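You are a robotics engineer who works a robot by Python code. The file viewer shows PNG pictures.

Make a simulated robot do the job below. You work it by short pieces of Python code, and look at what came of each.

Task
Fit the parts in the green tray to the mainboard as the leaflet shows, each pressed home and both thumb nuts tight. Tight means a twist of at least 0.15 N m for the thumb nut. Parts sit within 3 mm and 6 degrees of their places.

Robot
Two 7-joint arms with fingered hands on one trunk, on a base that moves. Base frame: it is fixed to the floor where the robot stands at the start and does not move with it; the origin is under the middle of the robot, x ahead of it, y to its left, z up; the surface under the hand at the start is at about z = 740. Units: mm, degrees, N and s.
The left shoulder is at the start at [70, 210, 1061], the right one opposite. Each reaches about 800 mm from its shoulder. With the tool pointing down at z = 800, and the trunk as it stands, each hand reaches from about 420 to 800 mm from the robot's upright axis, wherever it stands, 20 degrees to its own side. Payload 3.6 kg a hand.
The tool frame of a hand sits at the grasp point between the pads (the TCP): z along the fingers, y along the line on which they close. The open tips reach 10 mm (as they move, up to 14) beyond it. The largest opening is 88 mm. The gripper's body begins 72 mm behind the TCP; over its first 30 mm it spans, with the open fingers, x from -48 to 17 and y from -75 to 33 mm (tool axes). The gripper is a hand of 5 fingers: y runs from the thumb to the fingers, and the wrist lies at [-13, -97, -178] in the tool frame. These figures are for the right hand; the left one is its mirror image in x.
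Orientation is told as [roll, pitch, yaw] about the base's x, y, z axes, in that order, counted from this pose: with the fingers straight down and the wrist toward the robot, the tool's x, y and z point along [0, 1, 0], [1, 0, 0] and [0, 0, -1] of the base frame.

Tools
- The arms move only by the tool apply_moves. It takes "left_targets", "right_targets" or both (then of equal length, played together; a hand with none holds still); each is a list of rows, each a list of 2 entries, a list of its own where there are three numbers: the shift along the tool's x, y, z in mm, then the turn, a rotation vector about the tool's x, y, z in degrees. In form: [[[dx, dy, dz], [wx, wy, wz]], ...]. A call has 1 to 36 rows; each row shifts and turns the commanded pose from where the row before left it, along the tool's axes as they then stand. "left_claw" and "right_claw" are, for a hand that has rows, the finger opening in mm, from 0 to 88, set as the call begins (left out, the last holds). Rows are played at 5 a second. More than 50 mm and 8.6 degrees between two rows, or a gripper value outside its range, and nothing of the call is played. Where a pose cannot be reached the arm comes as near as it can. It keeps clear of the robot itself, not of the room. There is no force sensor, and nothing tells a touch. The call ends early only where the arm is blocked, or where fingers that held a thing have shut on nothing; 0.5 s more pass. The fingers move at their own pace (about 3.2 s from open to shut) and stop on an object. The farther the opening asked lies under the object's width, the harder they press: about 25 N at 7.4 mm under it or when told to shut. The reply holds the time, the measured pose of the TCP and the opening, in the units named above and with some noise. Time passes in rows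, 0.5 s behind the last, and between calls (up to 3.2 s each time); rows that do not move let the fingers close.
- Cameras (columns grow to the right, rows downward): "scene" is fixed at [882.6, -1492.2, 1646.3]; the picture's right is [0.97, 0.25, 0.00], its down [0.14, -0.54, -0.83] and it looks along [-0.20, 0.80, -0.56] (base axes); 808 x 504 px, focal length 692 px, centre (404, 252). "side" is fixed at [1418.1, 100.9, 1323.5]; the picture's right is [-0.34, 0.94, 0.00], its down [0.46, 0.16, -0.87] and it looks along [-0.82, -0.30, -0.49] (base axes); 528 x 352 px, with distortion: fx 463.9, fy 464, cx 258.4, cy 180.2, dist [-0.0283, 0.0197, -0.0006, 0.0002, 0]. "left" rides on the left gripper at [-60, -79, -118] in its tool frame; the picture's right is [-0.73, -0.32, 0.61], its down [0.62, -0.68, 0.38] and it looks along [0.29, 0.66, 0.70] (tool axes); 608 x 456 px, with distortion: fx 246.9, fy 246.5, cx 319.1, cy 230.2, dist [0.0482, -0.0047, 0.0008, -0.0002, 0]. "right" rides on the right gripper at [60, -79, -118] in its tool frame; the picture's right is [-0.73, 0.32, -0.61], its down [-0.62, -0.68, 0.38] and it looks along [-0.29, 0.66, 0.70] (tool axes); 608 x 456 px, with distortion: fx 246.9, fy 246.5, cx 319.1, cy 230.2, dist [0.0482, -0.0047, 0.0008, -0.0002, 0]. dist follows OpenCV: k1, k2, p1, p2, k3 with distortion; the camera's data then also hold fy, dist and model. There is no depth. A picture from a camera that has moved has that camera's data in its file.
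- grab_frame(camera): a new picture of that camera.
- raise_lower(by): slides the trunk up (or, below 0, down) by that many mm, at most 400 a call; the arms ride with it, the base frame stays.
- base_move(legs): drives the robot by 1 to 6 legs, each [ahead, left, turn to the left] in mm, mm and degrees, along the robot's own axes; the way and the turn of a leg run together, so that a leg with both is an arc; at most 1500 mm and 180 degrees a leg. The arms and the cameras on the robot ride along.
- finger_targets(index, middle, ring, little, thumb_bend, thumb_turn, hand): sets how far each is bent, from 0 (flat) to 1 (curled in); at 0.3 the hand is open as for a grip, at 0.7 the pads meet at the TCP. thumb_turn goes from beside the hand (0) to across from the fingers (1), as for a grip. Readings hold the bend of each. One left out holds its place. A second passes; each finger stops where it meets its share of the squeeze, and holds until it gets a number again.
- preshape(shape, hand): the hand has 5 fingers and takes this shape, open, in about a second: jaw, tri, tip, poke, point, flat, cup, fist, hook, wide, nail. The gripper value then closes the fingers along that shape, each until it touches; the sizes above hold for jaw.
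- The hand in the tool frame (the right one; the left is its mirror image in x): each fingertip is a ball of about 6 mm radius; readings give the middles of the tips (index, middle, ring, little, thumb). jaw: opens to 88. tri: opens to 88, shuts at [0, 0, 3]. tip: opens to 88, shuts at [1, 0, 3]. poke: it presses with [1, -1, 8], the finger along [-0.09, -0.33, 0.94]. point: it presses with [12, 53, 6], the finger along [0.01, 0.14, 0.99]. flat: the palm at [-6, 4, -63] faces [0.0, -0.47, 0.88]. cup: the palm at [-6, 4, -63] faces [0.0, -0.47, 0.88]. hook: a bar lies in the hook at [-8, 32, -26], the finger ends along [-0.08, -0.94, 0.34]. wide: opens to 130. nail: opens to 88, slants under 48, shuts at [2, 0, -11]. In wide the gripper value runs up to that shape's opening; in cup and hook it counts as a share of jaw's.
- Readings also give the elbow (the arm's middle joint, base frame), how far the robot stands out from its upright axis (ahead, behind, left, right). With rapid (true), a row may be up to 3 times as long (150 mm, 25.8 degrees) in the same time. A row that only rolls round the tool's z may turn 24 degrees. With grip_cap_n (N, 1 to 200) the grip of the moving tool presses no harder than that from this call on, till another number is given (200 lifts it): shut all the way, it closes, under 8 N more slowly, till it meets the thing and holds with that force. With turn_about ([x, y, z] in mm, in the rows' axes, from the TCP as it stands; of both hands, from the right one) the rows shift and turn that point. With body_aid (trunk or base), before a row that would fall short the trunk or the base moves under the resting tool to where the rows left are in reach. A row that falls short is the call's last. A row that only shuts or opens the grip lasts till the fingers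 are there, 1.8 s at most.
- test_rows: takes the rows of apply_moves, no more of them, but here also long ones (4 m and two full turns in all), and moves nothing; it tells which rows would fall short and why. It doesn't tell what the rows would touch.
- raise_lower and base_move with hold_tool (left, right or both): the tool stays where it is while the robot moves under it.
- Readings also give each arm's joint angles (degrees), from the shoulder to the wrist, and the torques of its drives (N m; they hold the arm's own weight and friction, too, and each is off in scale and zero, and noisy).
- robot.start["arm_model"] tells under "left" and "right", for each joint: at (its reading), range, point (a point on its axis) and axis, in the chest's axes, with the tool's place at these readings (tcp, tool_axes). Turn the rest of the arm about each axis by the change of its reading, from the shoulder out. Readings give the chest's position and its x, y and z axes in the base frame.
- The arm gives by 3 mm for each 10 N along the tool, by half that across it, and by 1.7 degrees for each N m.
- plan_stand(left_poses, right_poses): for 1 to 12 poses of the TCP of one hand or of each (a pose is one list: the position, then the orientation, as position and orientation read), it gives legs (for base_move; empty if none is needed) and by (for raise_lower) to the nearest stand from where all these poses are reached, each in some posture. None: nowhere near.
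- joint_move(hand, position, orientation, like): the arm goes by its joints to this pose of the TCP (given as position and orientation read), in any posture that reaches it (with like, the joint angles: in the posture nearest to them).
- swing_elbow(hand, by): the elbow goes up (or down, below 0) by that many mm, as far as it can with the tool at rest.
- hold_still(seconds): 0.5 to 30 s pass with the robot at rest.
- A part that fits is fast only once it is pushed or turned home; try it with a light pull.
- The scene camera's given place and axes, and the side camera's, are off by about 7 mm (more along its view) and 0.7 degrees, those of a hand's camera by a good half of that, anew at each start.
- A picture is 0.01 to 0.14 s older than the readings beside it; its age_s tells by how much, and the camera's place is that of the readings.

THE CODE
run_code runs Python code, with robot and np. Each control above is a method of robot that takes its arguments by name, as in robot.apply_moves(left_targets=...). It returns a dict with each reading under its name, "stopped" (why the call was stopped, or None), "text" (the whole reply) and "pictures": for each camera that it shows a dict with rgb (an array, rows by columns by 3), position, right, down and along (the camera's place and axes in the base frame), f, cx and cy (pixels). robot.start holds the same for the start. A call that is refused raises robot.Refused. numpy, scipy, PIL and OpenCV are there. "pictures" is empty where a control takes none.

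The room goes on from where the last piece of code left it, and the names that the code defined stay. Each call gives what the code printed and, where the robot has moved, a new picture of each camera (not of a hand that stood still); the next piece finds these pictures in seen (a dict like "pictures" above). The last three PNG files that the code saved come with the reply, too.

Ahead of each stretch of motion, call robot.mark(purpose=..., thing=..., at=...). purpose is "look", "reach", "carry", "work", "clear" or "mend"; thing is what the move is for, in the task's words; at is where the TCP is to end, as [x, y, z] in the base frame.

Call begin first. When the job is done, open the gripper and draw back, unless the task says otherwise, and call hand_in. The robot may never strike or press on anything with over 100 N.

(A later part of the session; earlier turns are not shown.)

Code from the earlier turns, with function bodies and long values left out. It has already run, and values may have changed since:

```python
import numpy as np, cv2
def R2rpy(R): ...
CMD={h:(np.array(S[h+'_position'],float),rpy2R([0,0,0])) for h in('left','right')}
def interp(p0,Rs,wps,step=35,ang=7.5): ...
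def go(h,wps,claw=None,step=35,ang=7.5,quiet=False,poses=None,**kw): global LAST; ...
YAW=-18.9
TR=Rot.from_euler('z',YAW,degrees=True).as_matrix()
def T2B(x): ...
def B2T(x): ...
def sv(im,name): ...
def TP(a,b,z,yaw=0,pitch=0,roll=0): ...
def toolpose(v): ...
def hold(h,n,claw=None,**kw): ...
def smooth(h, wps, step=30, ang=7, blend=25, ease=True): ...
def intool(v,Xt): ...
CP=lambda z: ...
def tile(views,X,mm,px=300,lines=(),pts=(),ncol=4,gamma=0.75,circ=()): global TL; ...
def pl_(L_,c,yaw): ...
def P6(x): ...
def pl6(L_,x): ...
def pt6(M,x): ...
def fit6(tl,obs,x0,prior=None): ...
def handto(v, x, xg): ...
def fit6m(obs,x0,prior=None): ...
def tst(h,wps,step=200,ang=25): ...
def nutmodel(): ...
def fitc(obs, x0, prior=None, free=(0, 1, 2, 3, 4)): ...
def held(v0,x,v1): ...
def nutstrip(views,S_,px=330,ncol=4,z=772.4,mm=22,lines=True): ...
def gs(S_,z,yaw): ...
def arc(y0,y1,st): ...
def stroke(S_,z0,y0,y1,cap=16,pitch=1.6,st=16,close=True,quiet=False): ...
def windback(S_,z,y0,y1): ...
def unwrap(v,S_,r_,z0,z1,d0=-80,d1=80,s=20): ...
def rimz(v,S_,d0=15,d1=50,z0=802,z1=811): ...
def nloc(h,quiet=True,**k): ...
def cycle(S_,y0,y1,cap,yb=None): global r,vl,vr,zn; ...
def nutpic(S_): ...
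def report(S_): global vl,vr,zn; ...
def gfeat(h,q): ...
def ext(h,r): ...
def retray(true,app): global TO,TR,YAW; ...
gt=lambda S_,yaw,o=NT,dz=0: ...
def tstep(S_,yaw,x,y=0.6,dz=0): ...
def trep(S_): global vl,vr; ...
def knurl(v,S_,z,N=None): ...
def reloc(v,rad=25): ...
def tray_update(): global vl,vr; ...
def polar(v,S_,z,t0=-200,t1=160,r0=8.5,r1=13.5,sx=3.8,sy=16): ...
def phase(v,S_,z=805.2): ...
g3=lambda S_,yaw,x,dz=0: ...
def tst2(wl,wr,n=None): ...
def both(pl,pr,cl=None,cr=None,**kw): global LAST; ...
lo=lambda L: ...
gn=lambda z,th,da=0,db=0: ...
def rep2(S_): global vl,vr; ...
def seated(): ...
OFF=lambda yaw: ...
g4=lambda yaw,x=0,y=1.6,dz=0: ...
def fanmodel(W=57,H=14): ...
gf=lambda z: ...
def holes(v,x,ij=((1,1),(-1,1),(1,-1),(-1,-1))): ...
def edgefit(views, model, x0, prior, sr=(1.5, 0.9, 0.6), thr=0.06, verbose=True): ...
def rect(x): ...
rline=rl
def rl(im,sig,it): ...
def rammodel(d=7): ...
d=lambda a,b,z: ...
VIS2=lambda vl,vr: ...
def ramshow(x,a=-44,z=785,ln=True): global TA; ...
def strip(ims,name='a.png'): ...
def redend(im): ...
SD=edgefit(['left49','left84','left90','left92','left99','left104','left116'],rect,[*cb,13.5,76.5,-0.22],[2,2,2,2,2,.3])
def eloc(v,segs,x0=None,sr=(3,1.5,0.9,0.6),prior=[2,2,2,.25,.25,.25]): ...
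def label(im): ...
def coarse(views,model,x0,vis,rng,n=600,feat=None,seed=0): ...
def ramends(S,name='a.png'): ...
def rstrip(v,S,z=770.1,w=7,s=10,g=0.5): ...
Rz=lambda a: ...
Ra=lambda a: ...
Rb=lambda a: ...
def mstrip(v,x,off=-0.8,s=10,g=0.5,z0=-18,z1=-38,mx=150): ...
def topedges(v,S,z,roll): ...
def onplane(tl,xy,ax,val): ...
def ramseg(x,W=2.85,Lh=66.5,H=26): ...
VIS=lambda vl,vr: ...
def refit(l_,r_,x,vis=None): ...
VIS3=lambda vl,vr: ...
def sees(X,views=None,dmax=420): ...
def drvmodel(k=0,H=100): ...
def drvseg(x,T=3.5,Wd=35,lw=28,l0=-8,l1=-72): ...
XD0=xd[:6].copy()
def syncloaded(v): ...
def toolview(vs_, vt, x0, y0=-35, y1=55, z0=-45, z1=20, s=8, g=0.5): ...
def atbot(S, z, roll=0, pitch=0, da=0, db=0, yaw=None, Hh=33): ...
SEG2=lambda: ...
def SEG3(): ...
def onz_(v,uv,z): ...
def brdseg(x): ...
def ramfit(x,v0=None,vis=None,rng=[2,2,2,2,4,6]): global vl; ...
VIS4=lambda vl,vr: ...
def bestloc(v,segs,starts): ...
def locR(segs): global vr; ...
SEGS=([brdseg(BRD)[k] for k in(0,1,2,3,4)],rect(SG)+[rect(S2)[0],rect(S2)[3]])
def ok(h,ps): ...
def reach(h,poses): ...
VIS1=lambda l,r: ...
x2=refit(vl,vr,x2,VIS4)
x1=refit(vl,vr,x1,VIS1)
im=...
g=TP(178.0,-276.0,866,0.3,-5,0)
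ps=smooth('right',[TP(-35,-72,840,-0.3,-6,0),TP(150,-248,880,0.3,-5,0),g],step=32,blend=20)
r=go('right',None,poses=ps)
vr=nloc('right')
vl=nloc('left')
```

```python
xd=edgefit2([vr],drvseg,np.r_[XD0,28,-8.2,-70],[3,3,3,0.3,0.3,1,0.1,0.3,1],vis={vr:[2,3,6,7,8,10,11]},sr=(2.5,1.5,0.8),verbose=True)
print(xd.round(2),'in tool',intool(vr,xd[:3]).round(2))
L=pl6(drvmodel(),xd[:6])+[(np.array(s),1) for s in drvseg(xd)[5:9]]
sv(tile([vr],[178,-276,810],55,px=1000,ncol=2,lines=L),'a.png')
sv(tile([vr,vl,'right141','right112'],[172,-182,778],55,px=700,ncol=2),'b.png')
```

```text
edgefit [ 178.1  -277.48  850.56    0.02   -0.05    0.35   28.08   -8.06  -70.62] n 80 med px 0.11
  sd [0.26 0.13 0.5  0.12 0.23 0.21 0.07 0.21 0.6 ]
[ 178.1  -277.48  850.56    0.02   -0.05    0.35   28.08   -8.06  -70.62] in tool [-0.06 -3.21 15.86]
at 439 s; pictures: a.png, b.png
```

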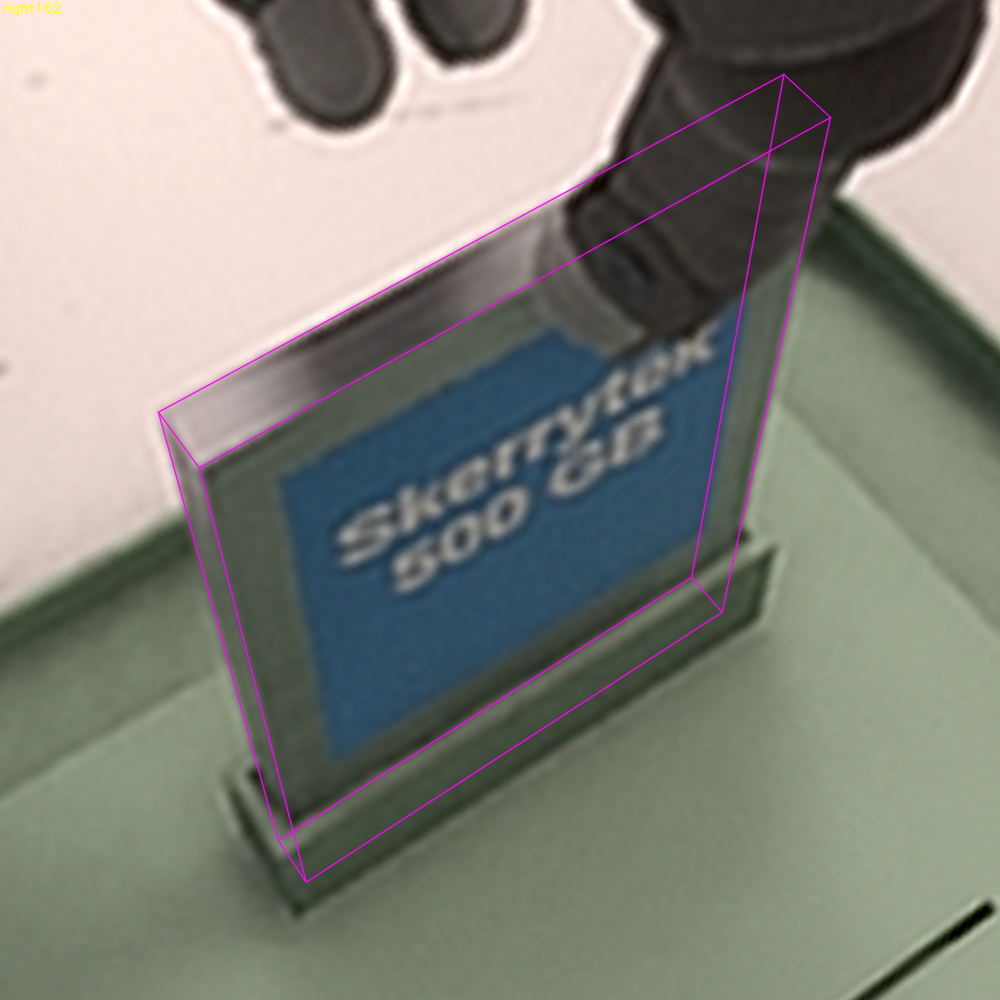

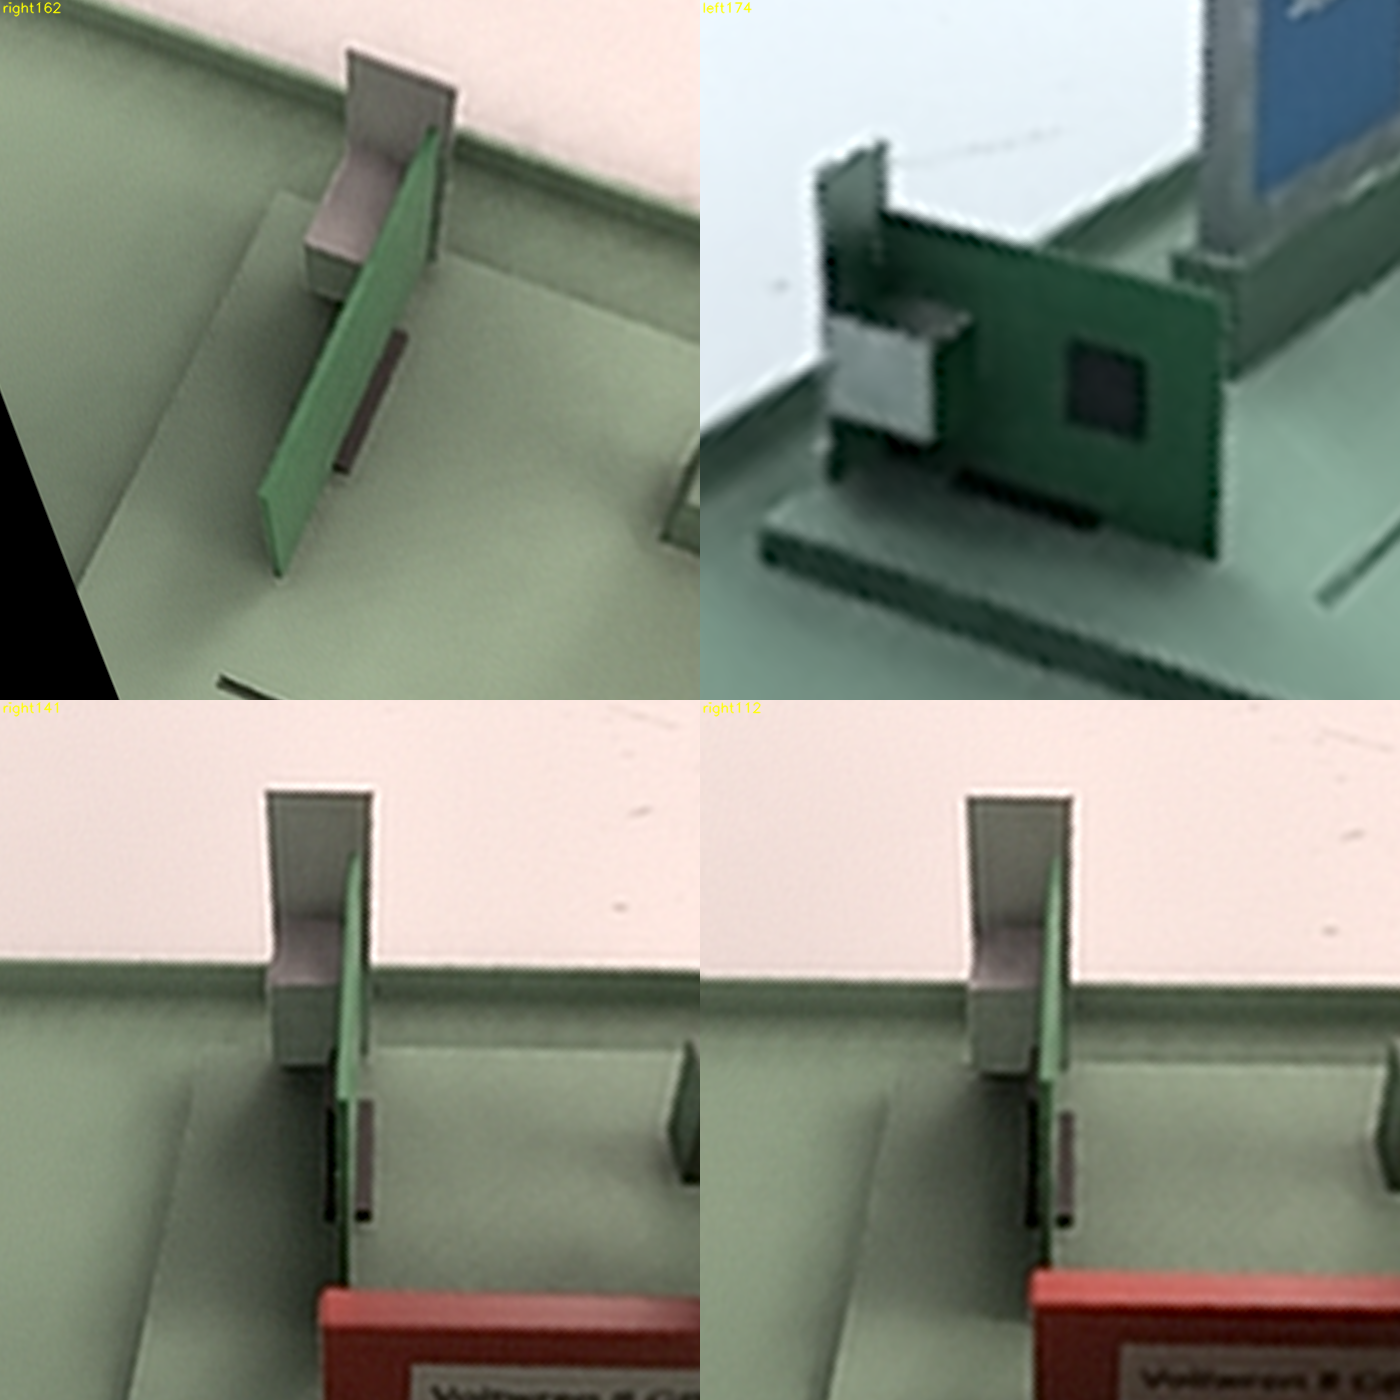

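```python
p,R=CMD['right']
ps=[(p+d(-1.0,-0.1,-7),R),(p+d(-1.3,-0.1,-20),R),(p+d(-1.3,-0.1,-30),R),(p+d(-1.3,-0.1,-33),R)]
r=go('right',None,poses=ps);print(ext('right',r))
vr=nloc('right')
xd=edgefit2([vr],drvseg,np.r_[xd[:6],28,-8.1,-70.4],[2,2,1,0.3,0.3,0.5,0.05,0.1,0.3],vis={vr:[2,3,6,7,8,10,11]},sr=(2,1.2,0.8),verbose=False)
print(xd.round(2),'in tool',intool(vr,pt6([0,0,-20],xd[:6])).round(2))
sv(tile([vr],[178,-276,810],55,px=1000,ncol=2,lines=pl6(drvmodel(),xd[:6])),'a.png')
```

```text
t 440.1 stopped None
right pos [646.2, -282.1, 833.2] ori [-0.3, -5.0, -18.0] gap 19.7 | cmd [ 644.2 -281.6  833. ] [  0.   -5.  -18.2]
   q [106.5, 29.3, -123.0, 95.1, 55.8, -50.6, 84.7] tau [14.48, 0.81, 5.14, -1.2, -0.34, 0.11, -0.01]
   tips [[7.1, 15.7, 2.8], [-6.7, 15.6, 3.1], [-21.1, -5.1, -46.8], [-31.5, -6.6, -52.6], [0.3, -16.5, 1.2]]
[-0.08 -0.21 -0.86 -0.    0.    0.04]
few specks 0 | tool [ 178.71 -276.16  833.6 ] cmd- [-2.01  0.06 -0.6 ]
[ 178.34 -276.78  850.31   -0.01   -0.22    0.09   28.13   -8.06  -70.44] in tool [-0.6  -0.59  3.25]
at 440 s; pictures: scene, right, side, a.png
```

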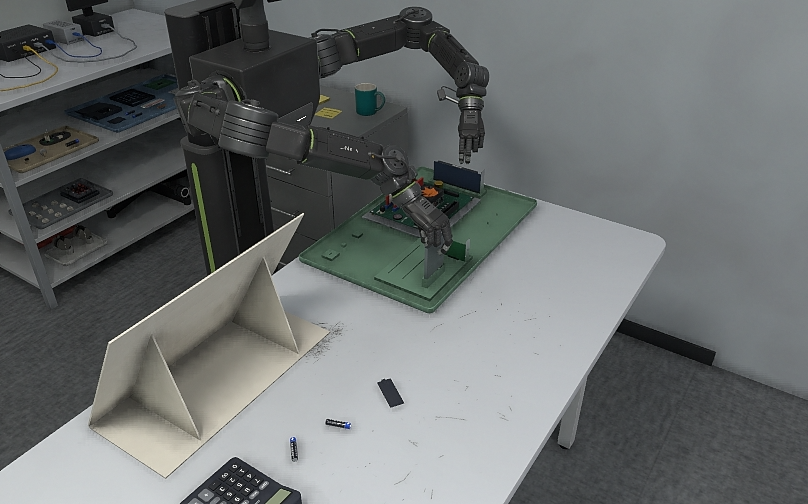

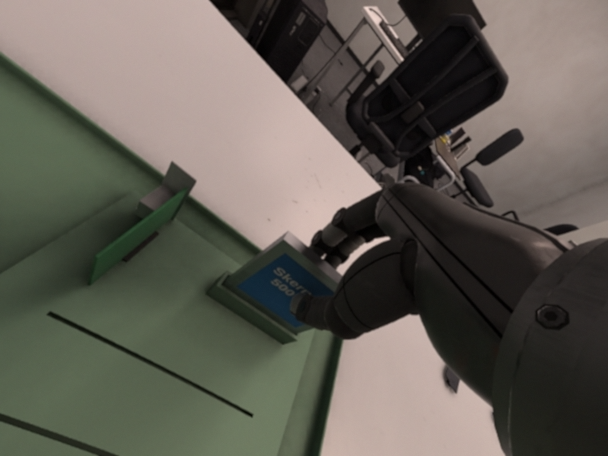

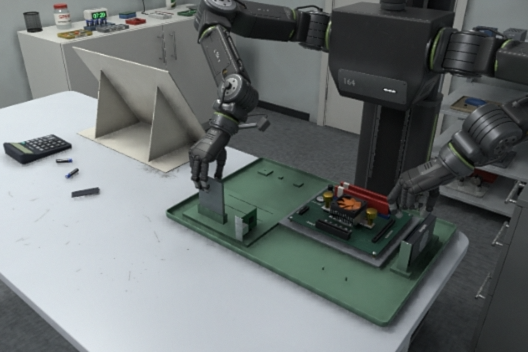

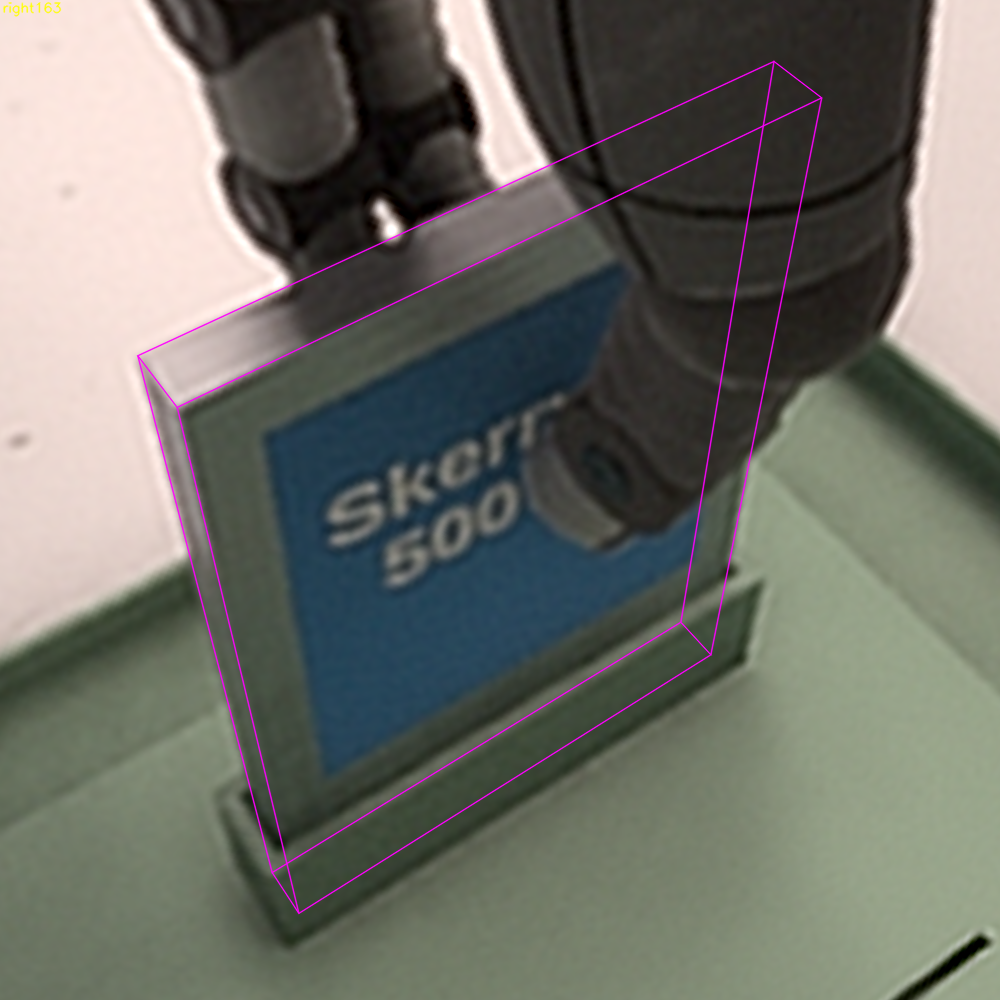

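```python
r=hold('right',1,claw=0,grip_cap_n=8);print(ext('right',r))
VD0=vr;xd0=xd[:6].copy()
if r['right_finger_gap']<8:
    robot.mark(purpose='carry',thing='drive',at=list(map(float,T2B([76.5,-30.6,846]))))
    p,R=CMD['right']
    r=go('right',None,poses=[(p+d(0,0,z),R) for z in (3,9,17,26,36,44)]);print(ext('right',r))
vr=nloc('right');vl=nloc('left')
xd=held(VD0,xd0,vr)
sv(tile([vr,vl],pt6([0,0,-45],xd),70,px=800,ncol=2,lines=pl6(drvmodel(),xd[:6])),'a.png')
```

```text
t 441.9 stopped None
right pos [646.1, -282.1, 832.7] ori [-0.3, -5.0, -18.0] gap 4.2 | cmd [ 644.2 -281.6  833. ] [  0.   -5.  -18.2]
   q [106.4, 29.4, -123.0, 95.1, 55.7, -50.6, 84.7] tau [15.27, 0.34, 5.08, -1.32, -0.32, 0.14, -0.02]
   tips [[7.7, 6.2, 2.9], [-8.1, 5.4, 3.6], [-20.7, -6.0, -50.8], [-30.0, -7.3, -55.6], [0.2, -9.6, 2.4]]
[ 0.03 -0.18 -1.41 -0.   -0.    0.03]
t 443.7 stopped None
right pos [645.0, -282.4, 877.6] ori [-0.2, -4.9, -18.0] gap 4.2 | cmd [ 644.2 -281.6  877. ] [  0.   -5.  -18.2]
   q [110.6, 30.6, -120.4, 96.0, 61.9, -53.2, 79.6] tau [15.44, 0.37, 5.33, -1.68, -0.26, 0.16, -0.07]
   tips [[7.7, 6.2, 2.9], [-8.1, 5.4, 3.6], [-21.1, -4.8, -55.3], [-31.1, -5.7, -58.9], [0.2, -9.6, 2.4]]
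[ 0.53  0.39 -2.03 -0.   -0.   -0.02]
few specks 0 | tool [ 177.73 -276.6   877.71] cmd- [-1.03  0.5  -0.71]
left175 pnp n 19 rms px 0.12 | tool [ 36.92 109.44 850.55] cmd- [ 0.68  0.35 -0.51]
at 444 s; pictures: scene, right, side, a.png
```

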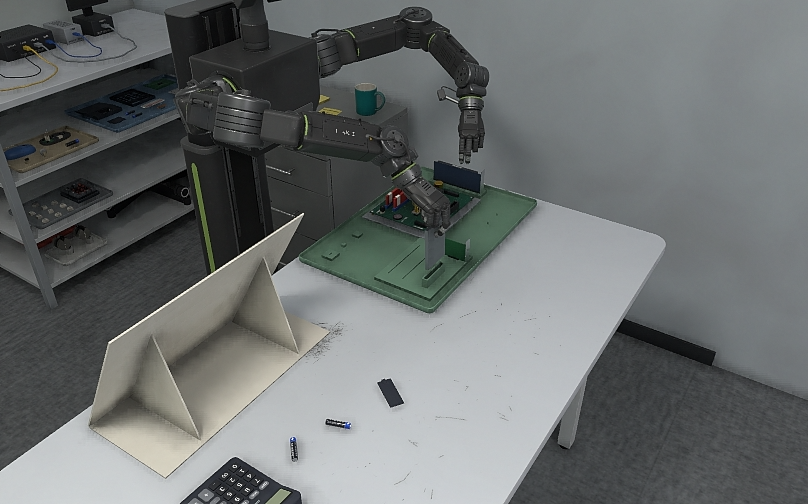

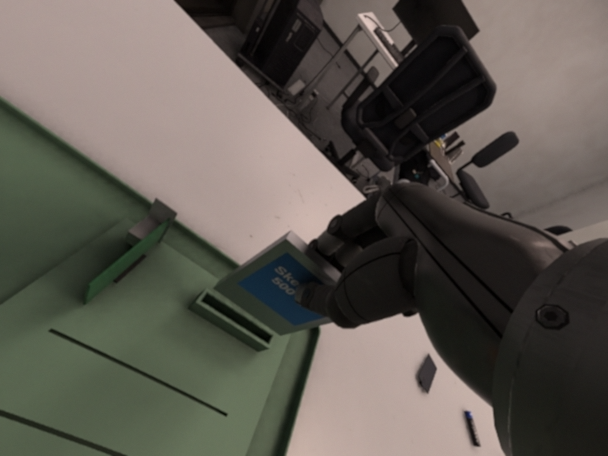

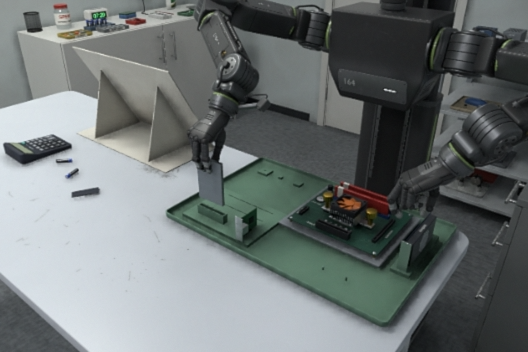

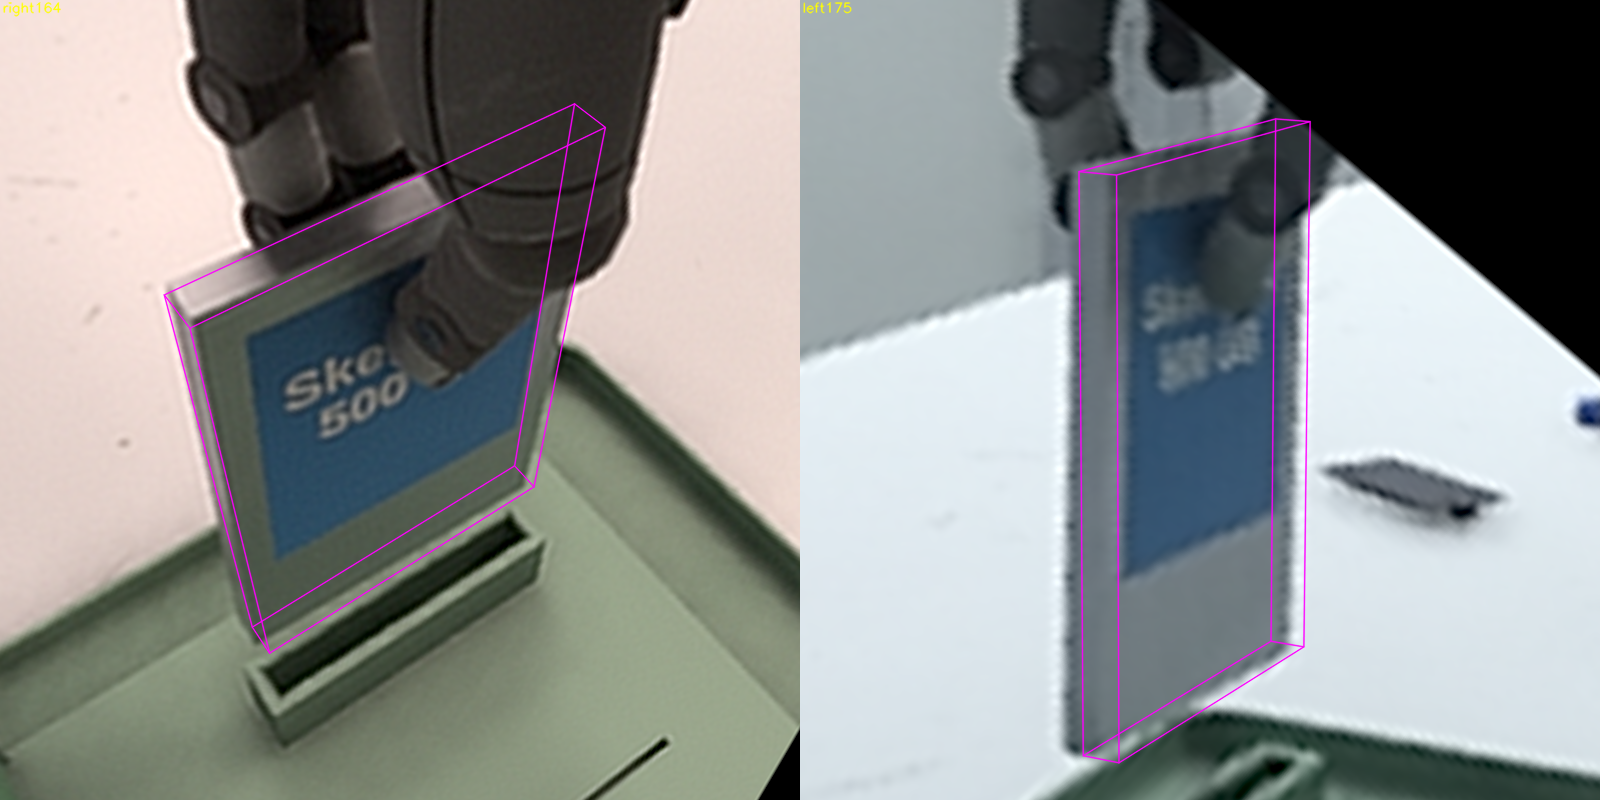

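```python
def drvseg2(x,T=3.5,Wd=35,lw=28.1,l0=-8.06,l1=-70.4,H=100):
    if len(x)>6:H=x[6]
    t=T+.1
    S=[((-T,Wd,-2),(-T,Wd,-45)),((-T,Wd,-45),(-T,Wd,-82)),((T,Wd,-2),(T,Wd,-45)),((T,Wd,-45),(T,Wd,-82)),((-T,-Wd,-45),(-T,-Wd,-82)),
       ((-t,lw,l0),(-t,lw,-40)),((-t,lw,-40),(-t,lw,l1)),((-t,-lw,-38),(-t,-lw,l1)),((-t,lw,l1),(-t,0,l1)),((-t,0,l1),(-t,-lw,l1)),((-t,lw,l0),(-t,10,l0)),((-T,Wd,0),(-T,12,0)),((T,Wd,0),(T,22,0)),((T,Wd,0),(-T,Wd,0)),
       ((-T,Wd,-H),(-T,-Wd,-H)),((-T,Wd,-H),(T,Wd,-H))]
    return [tuple(pt6(s,x[:6])) for s in S]
xd=edgefit2([vr],drvseg2,np.r_[xd[:6],100],[2,2,1,2,3,2,1],vis={vr:list(range(16))},sr=(2.5,1.5,0.8,0.6),verbose=True)
g=handto(vr,xd[:6],np.array([SD[0],SD[1],889,0,0,-0.22]))
print(B2T(g[0]),R2rpy(g[1])-[0,0,YAW])
p,R=CMD['right'];VD1=vr;xd1=xd[:6].copy()
ps=smooth('right',[(p+d(-25,25,30),R),(g[0]+d(8,-30,30),g[1]),g],step=26,blend=22)
ok('right',ps);print(len(ps))
r=go('right',None,poses=ps)
locR(SEGS);vl=nloc('left')
xd=held(VD1,xd1,vr)
sv(tile([vr,vl],pt6([0,0,-55],xd),70,px=800,ncol=2,lines=pl6(drvmodel(),xd[:6])+[rline(SD,2)]),'a.png')
```

```text
edgefit [ 177.77 -278.12  894.22    1.51   -1.06   -0.81   99.49] n 146 med px 0.08
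  sd [0.2  0.08 0.25 0.06 0.09 0.1  0.23]
[ 76.1  -29.54 872.46] [-1.69 -3.83  1.2 ]
13
t 446.7 stopped None
right pos [629.6, -17.4, 872.6] ori [-1.6, -3.7, -17.1] gap 4.2 | cmd [627.1 -15.9 872.5] [ -1.7  -3.8 -17.3]
   q [104.1, -4.5, -107.2, 87.1, 63.2, -75.7, 97.3] tau [13.61, 2.31, 5.09, -1.07, -0.46, 0.03, 0.01]
   tips [[7.7, 6.2, 2.9], [-8.1, 5.4, 3.6], [-21.1, -4.8, -55.3], [-31.1, -5.7, -58.9], [0.2, -9.6, 2.4]]
right165 pnp n 6 rms px 0.09 | tool [ 77.18 -29.9  873.37] cmd- [-1.08  0.36 -0.91]
right165 tool [ 77.43 -29.76 873.16] cmd- [-1.32  0.22 -0.7 ] n 36 med px 0.13 ['n 36 med px 0.14', 'n 36 med px 0.13', 'n 36 med px 0.13', 'n 36 med px 0.14']
left176 pnp n 19 rms px 0.11 | tool [ 36.95 109.56 850.49] cmd- [ 0.65  0.23 -0.46]
at 447 s; pictures: scene, right, side, a.png
```

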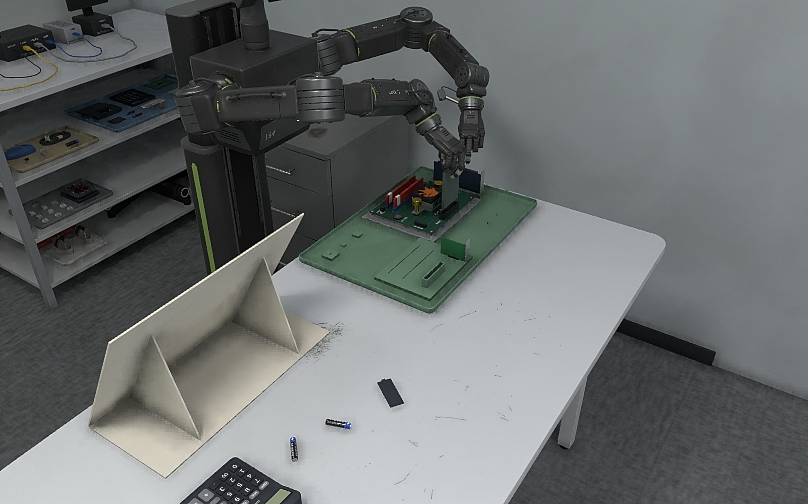

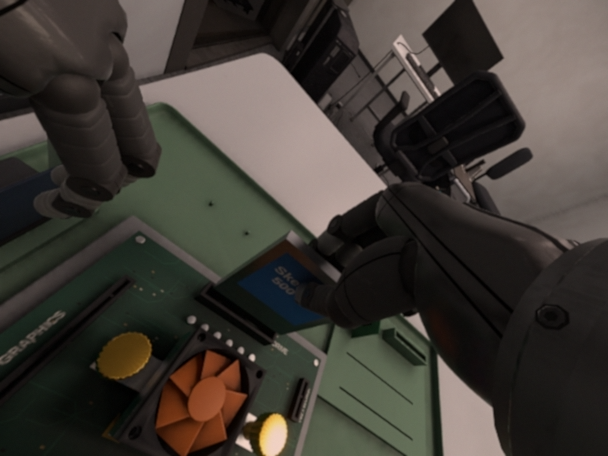

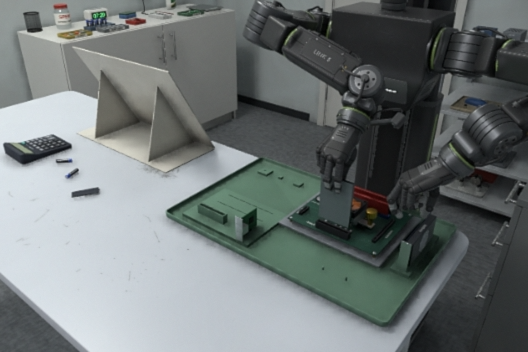

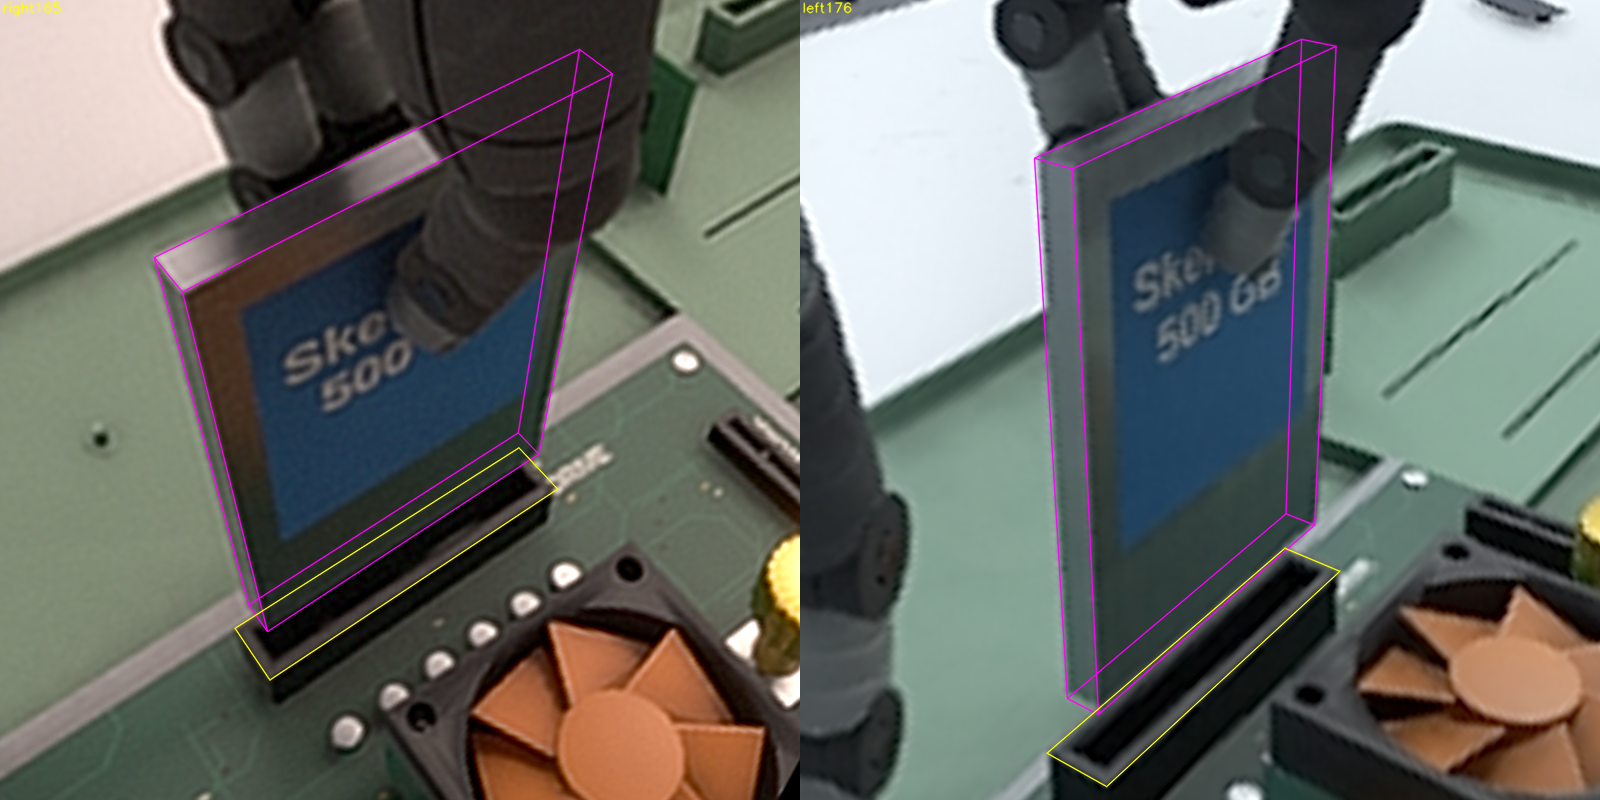

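```python
def drvfit(x,new=True,v0=None,bot=True):
    global vl
    if new:
        locR(SEGS);vl=nloc('left')
    if v0: x=held(v0,x[:6],vr);print('pred',x.round(2),'bottom',pt6([0,0,-100],x).round(2))
    ids=list(range(14))+([14,15] if bot else [])
    x=edgefit2([vr,vl],drvseg2,np.r_[x[:6],100],[1,1,1,1,1,1,0.3],vis={vr:list(range(14)),vl:ids},sr=(1.5,0.8,0.6),verbose=True)
    print('bottom',pt6([[0,0,-100],[0,35,-100],[0,-35,-100]],x[:6]).round(2).tolist(),'slot',SD[:2])
    return x[:6]
def drvshow(x):
    L=pl6(drvmodel(),x[:6])+[rline(SD,2),rline(np.array([SD[0],SD[1],778,7.7,70.6,SD[5]]),1)]
    sv(np.vstack([np.hstack([tile([vr,vl],[76.5,4,782],16,px=400,ncol=2,lines=l,gamma=0.5),tile([vr,vl],[76.5,-65,782],16,px=400,ncol=2,lines=l,gamma=0.5)]) for l in ([],L)]),'b.png')
print(xd.round(2))
xd=drvfit(xd,new=False);drvshow(xd)
```

```text
[ 77.86 -30.87 889.69   0.1    0.19   0.13]
edgefit [ 77.   -30.59 890.63   0.17   0.     0.23  98.95] n 264 med px 0.10
  sd [0.08 0.05 0.08 0.06 0.06 0.08 0.25]
bottom [[77.0, -30.29, 790.63], [76.86, 4.71, 790.73], [77.14, -65.29, 790.52]] slot [ 76.47 -30.63]
at 447 s; pictures: b.png
```

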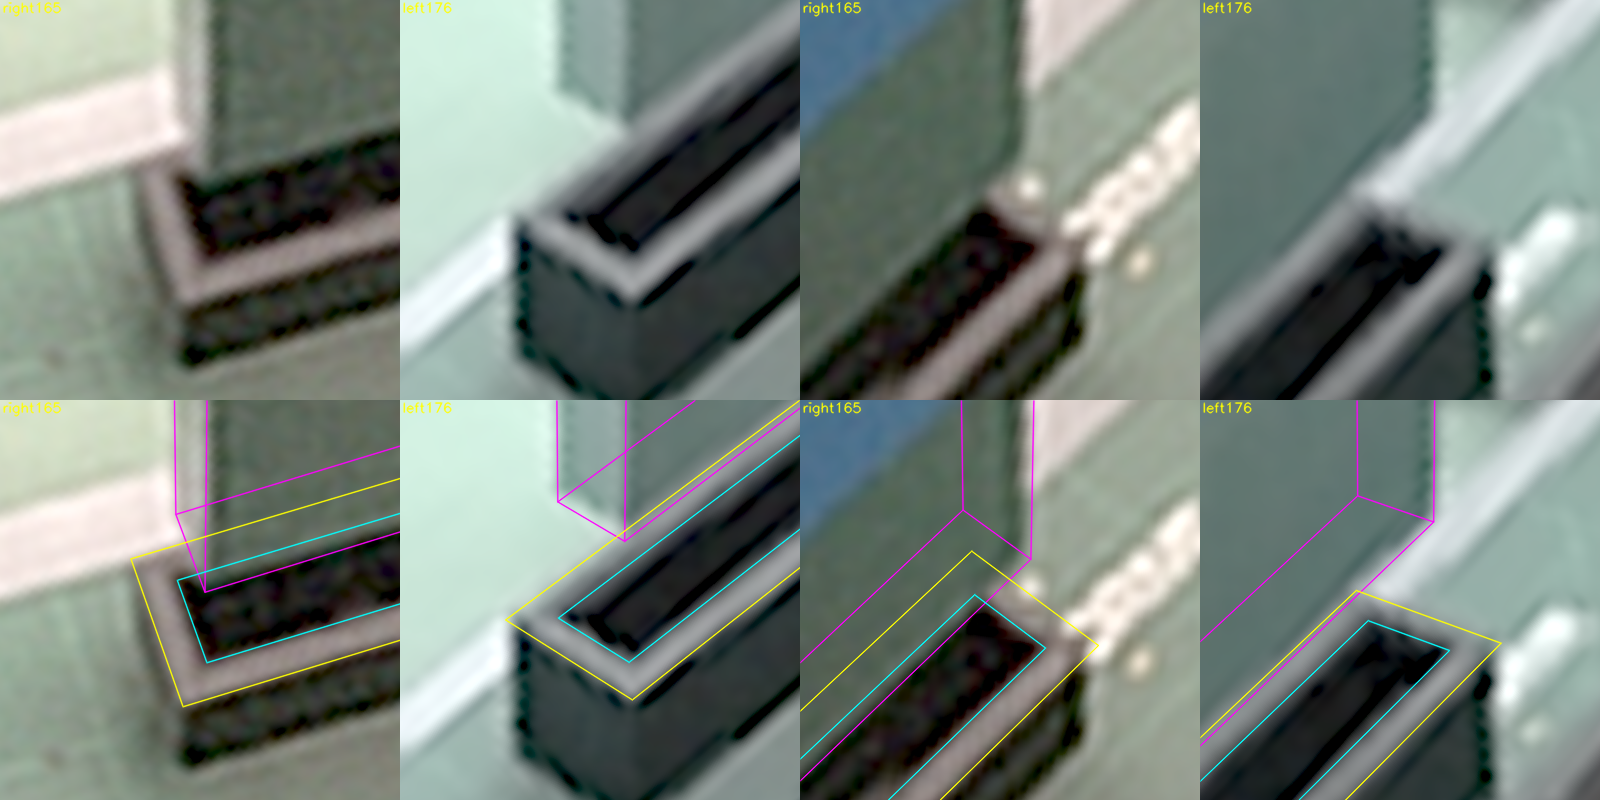

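```python
def rel(h,v,g):
    # command that moves the tool from its seen pose to g, keeping the present offset between command and tool
    p,R=toolpose(v);return (CMD[h][0]+g[0]-p,g[1]@R.T@CMD[h][1])
xg=atbot(SD,877.6,roll=2.5,db=0.9,Hh=100);print(xg.round(2))
g=rel('right',vr,handto(vr,xd,xg));v0=vr
ps=interp(*CMD['right'],[(g[0]+d(0,0,7),g[1]),(g[0]+d(0,0,2.5),g[1]),g])
r=go('right',None,poses=ps);print(ext('right',r))
xd=drvfit(xd,v0=v0,bot=False);drvshow(xd)
```

```text
[ 76.45 -34.09 877.6    2.5    0.    -0.3 ]
t 447.8 stopped None
right pos [628.1, -19.7, 860.4] ori [0.5, -3.6, -18.0] gap 4.2 | cmd [625.7 -18.3 859.5] [  0.6  -3.9 -18. ]
   q [98.3, -2.1, -103.3, 88.7, 57.0, -78.3, 97.7] tau [13.83, 2.23, 5.39, -0.9, -0.47, -0.01, -0.07]
   tips [[7.7, 6.2, 2.9], [-8.1, 5.4, 3.6], [-21.1, -4.8, -55.3], [-31.1, -5.7, -58.9], [0.2, -9.6, 2.4]]
[-0.67 -0.19 -1.17 -0.   -0.   -0.04]
right166 pnp n 4 rms px 0.06 | tool [ 77.   -32.89 860.57] cmd- [-1.44  0.55 -1.09]
right166 tool [ 76.71 -33.18 861.9 ] cmd- [-1.14  0.85 -2.42] n 30 med px 0.14 ['n 30 med px 0.15', 'n 30 med px 0.14', 'n 30 med px 0.15', 'n 30 med px 0.16']
left177 pnp n 21 rms px 0.11 | tool [ 36.93 109.56 850.41] cmd- [ 0.68  0.22 -0.38]
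pred [ 76.32 -34.66 879.33   2.32   0.18  -0.55] bottom [ 76.04 -30.62 779.41]
edgefit [ 77.53 -35.04 877.31   2.32   0.35  -0.63 100.  ] n 258 med px 0.10
  sd [0.09 0.05 0.09 0.06 0.07 0.06 0.3 ]
bottom [[76.96, -30.98, 777.4], [77.35, 3.99, 778.82], [76.57, -65.95, 775.98]] slot [ 76.47 -30.63]
at 448 s; pictures: scene, right, side, b.png
```

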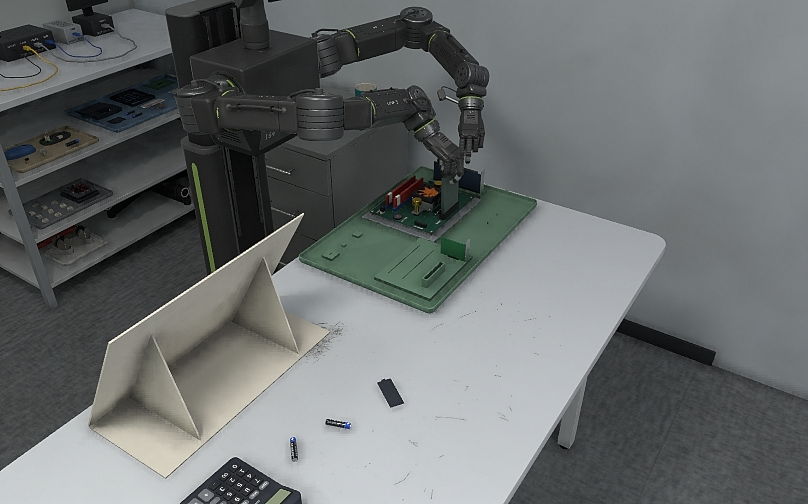

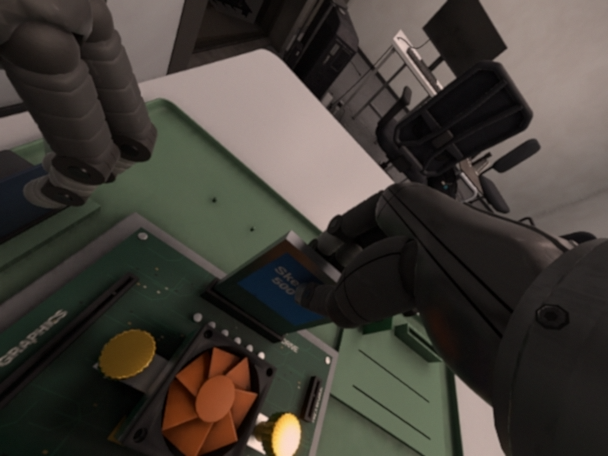

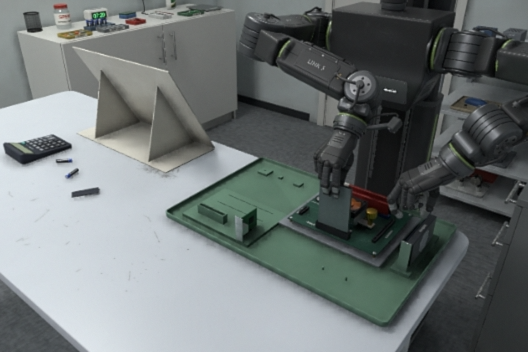

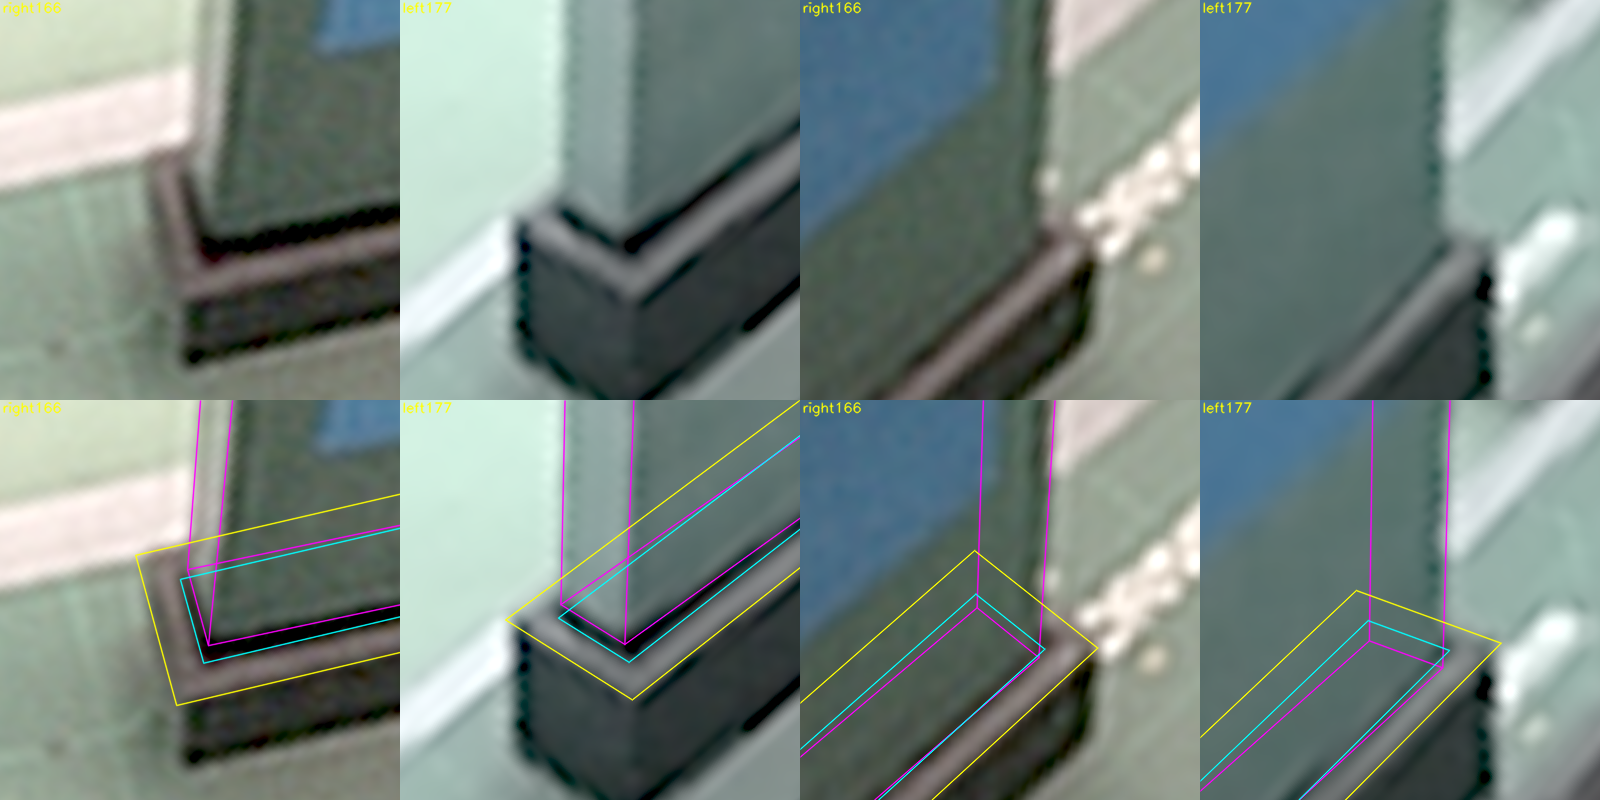

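```python
def mv(h,x,xg,c=None):
    # command that gives the held part the move from x to xg
    p,R=c or CMD[h];R1,c1=P6(x);R2,c2=P6(xg);D=TR@R2@R1.T@TR.T
    return T2B(c2)+D@(p-T2B(c1)),D@R
ps=[mv('right',xd,atbot(SD,z,roll=ro,da=0.2,db=db,Hh=100,yaw=-0.35)) for z,ro,db in [(875.5,1.4,-0.2),(873.5,0.6,-0.1),(871,0.1,0),(868,0,0)]]
v0=vr
r=go('right',None,poses=ps);print(ext('right',r))
xd=drvfit(atbot(SD,868.5,Hh=100),bot=False);drvshow(xd)
sv(tile([vr,vl],pt6([0,0,-45],xd),65,px=800,ncol=2,lines=pl6(drvmodel(),xd[:6])+[rline(SD,2)]),'a.png')
```

```text
t 448.9 stopped None
right pos [628.3, -16.9, 850.4] ori [-1.6, -4.4, -17.5] gap 4.2 | cmd [626.2 -14.6 850.1] [ -1.7  -4.2 -17.5]
   q [95.5, -3.6, -102.2, 86.9, 54.2, -80.8, 95.9] tau [13.66, 1.21, 5.04, -0.56, -0.49, 0.12, -0.02]
   tips [[7.7, 6.2, 2.9], [-8.1, 5.4, 3.6], [-21.1, -4.8, -55.3], [-31.1, -5.7, -58.9], [0.2, -9.6, 2.4]]
[-1.11 -1.18 -0.03  0.    0.   -0.01]
right167 pnp n 5 rms px 0.08 | tool [ 76.15 -28.92 851.43] cmd- [-1.35  0.26 -1.37]
right167 tool [ 77.22 -28.31 848.25] cmd- [-2.42 -0.34  1.81] n 34 med px 0.17 ['n 36 med px 0.22', 'n 34 med px 0.18', 'n 34 med px 0.17', 'n 34 med px 0.20']
left178 pnp n 21 rms px 0.11 | tool [ 36.96 109.56 850.37] cmd- [ 0.65  0.22 -0.34]
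edgefit [ 75.52 -28.38 869.23  -0.5   -0.13   0.3  100.  ] n 235 med px 0.11
  sd [0.11 0.07 0.11 0.07 0.09 0.08 0.3 ]
bottom [[75.76, -29.26, 769.23], [75.57, 5.74, 768.92], [75.94, -64.26, 769.54]] slot [ 76.47 -30.63]
at 449 s; pictures: scene, right, side, b.png, a.png
```

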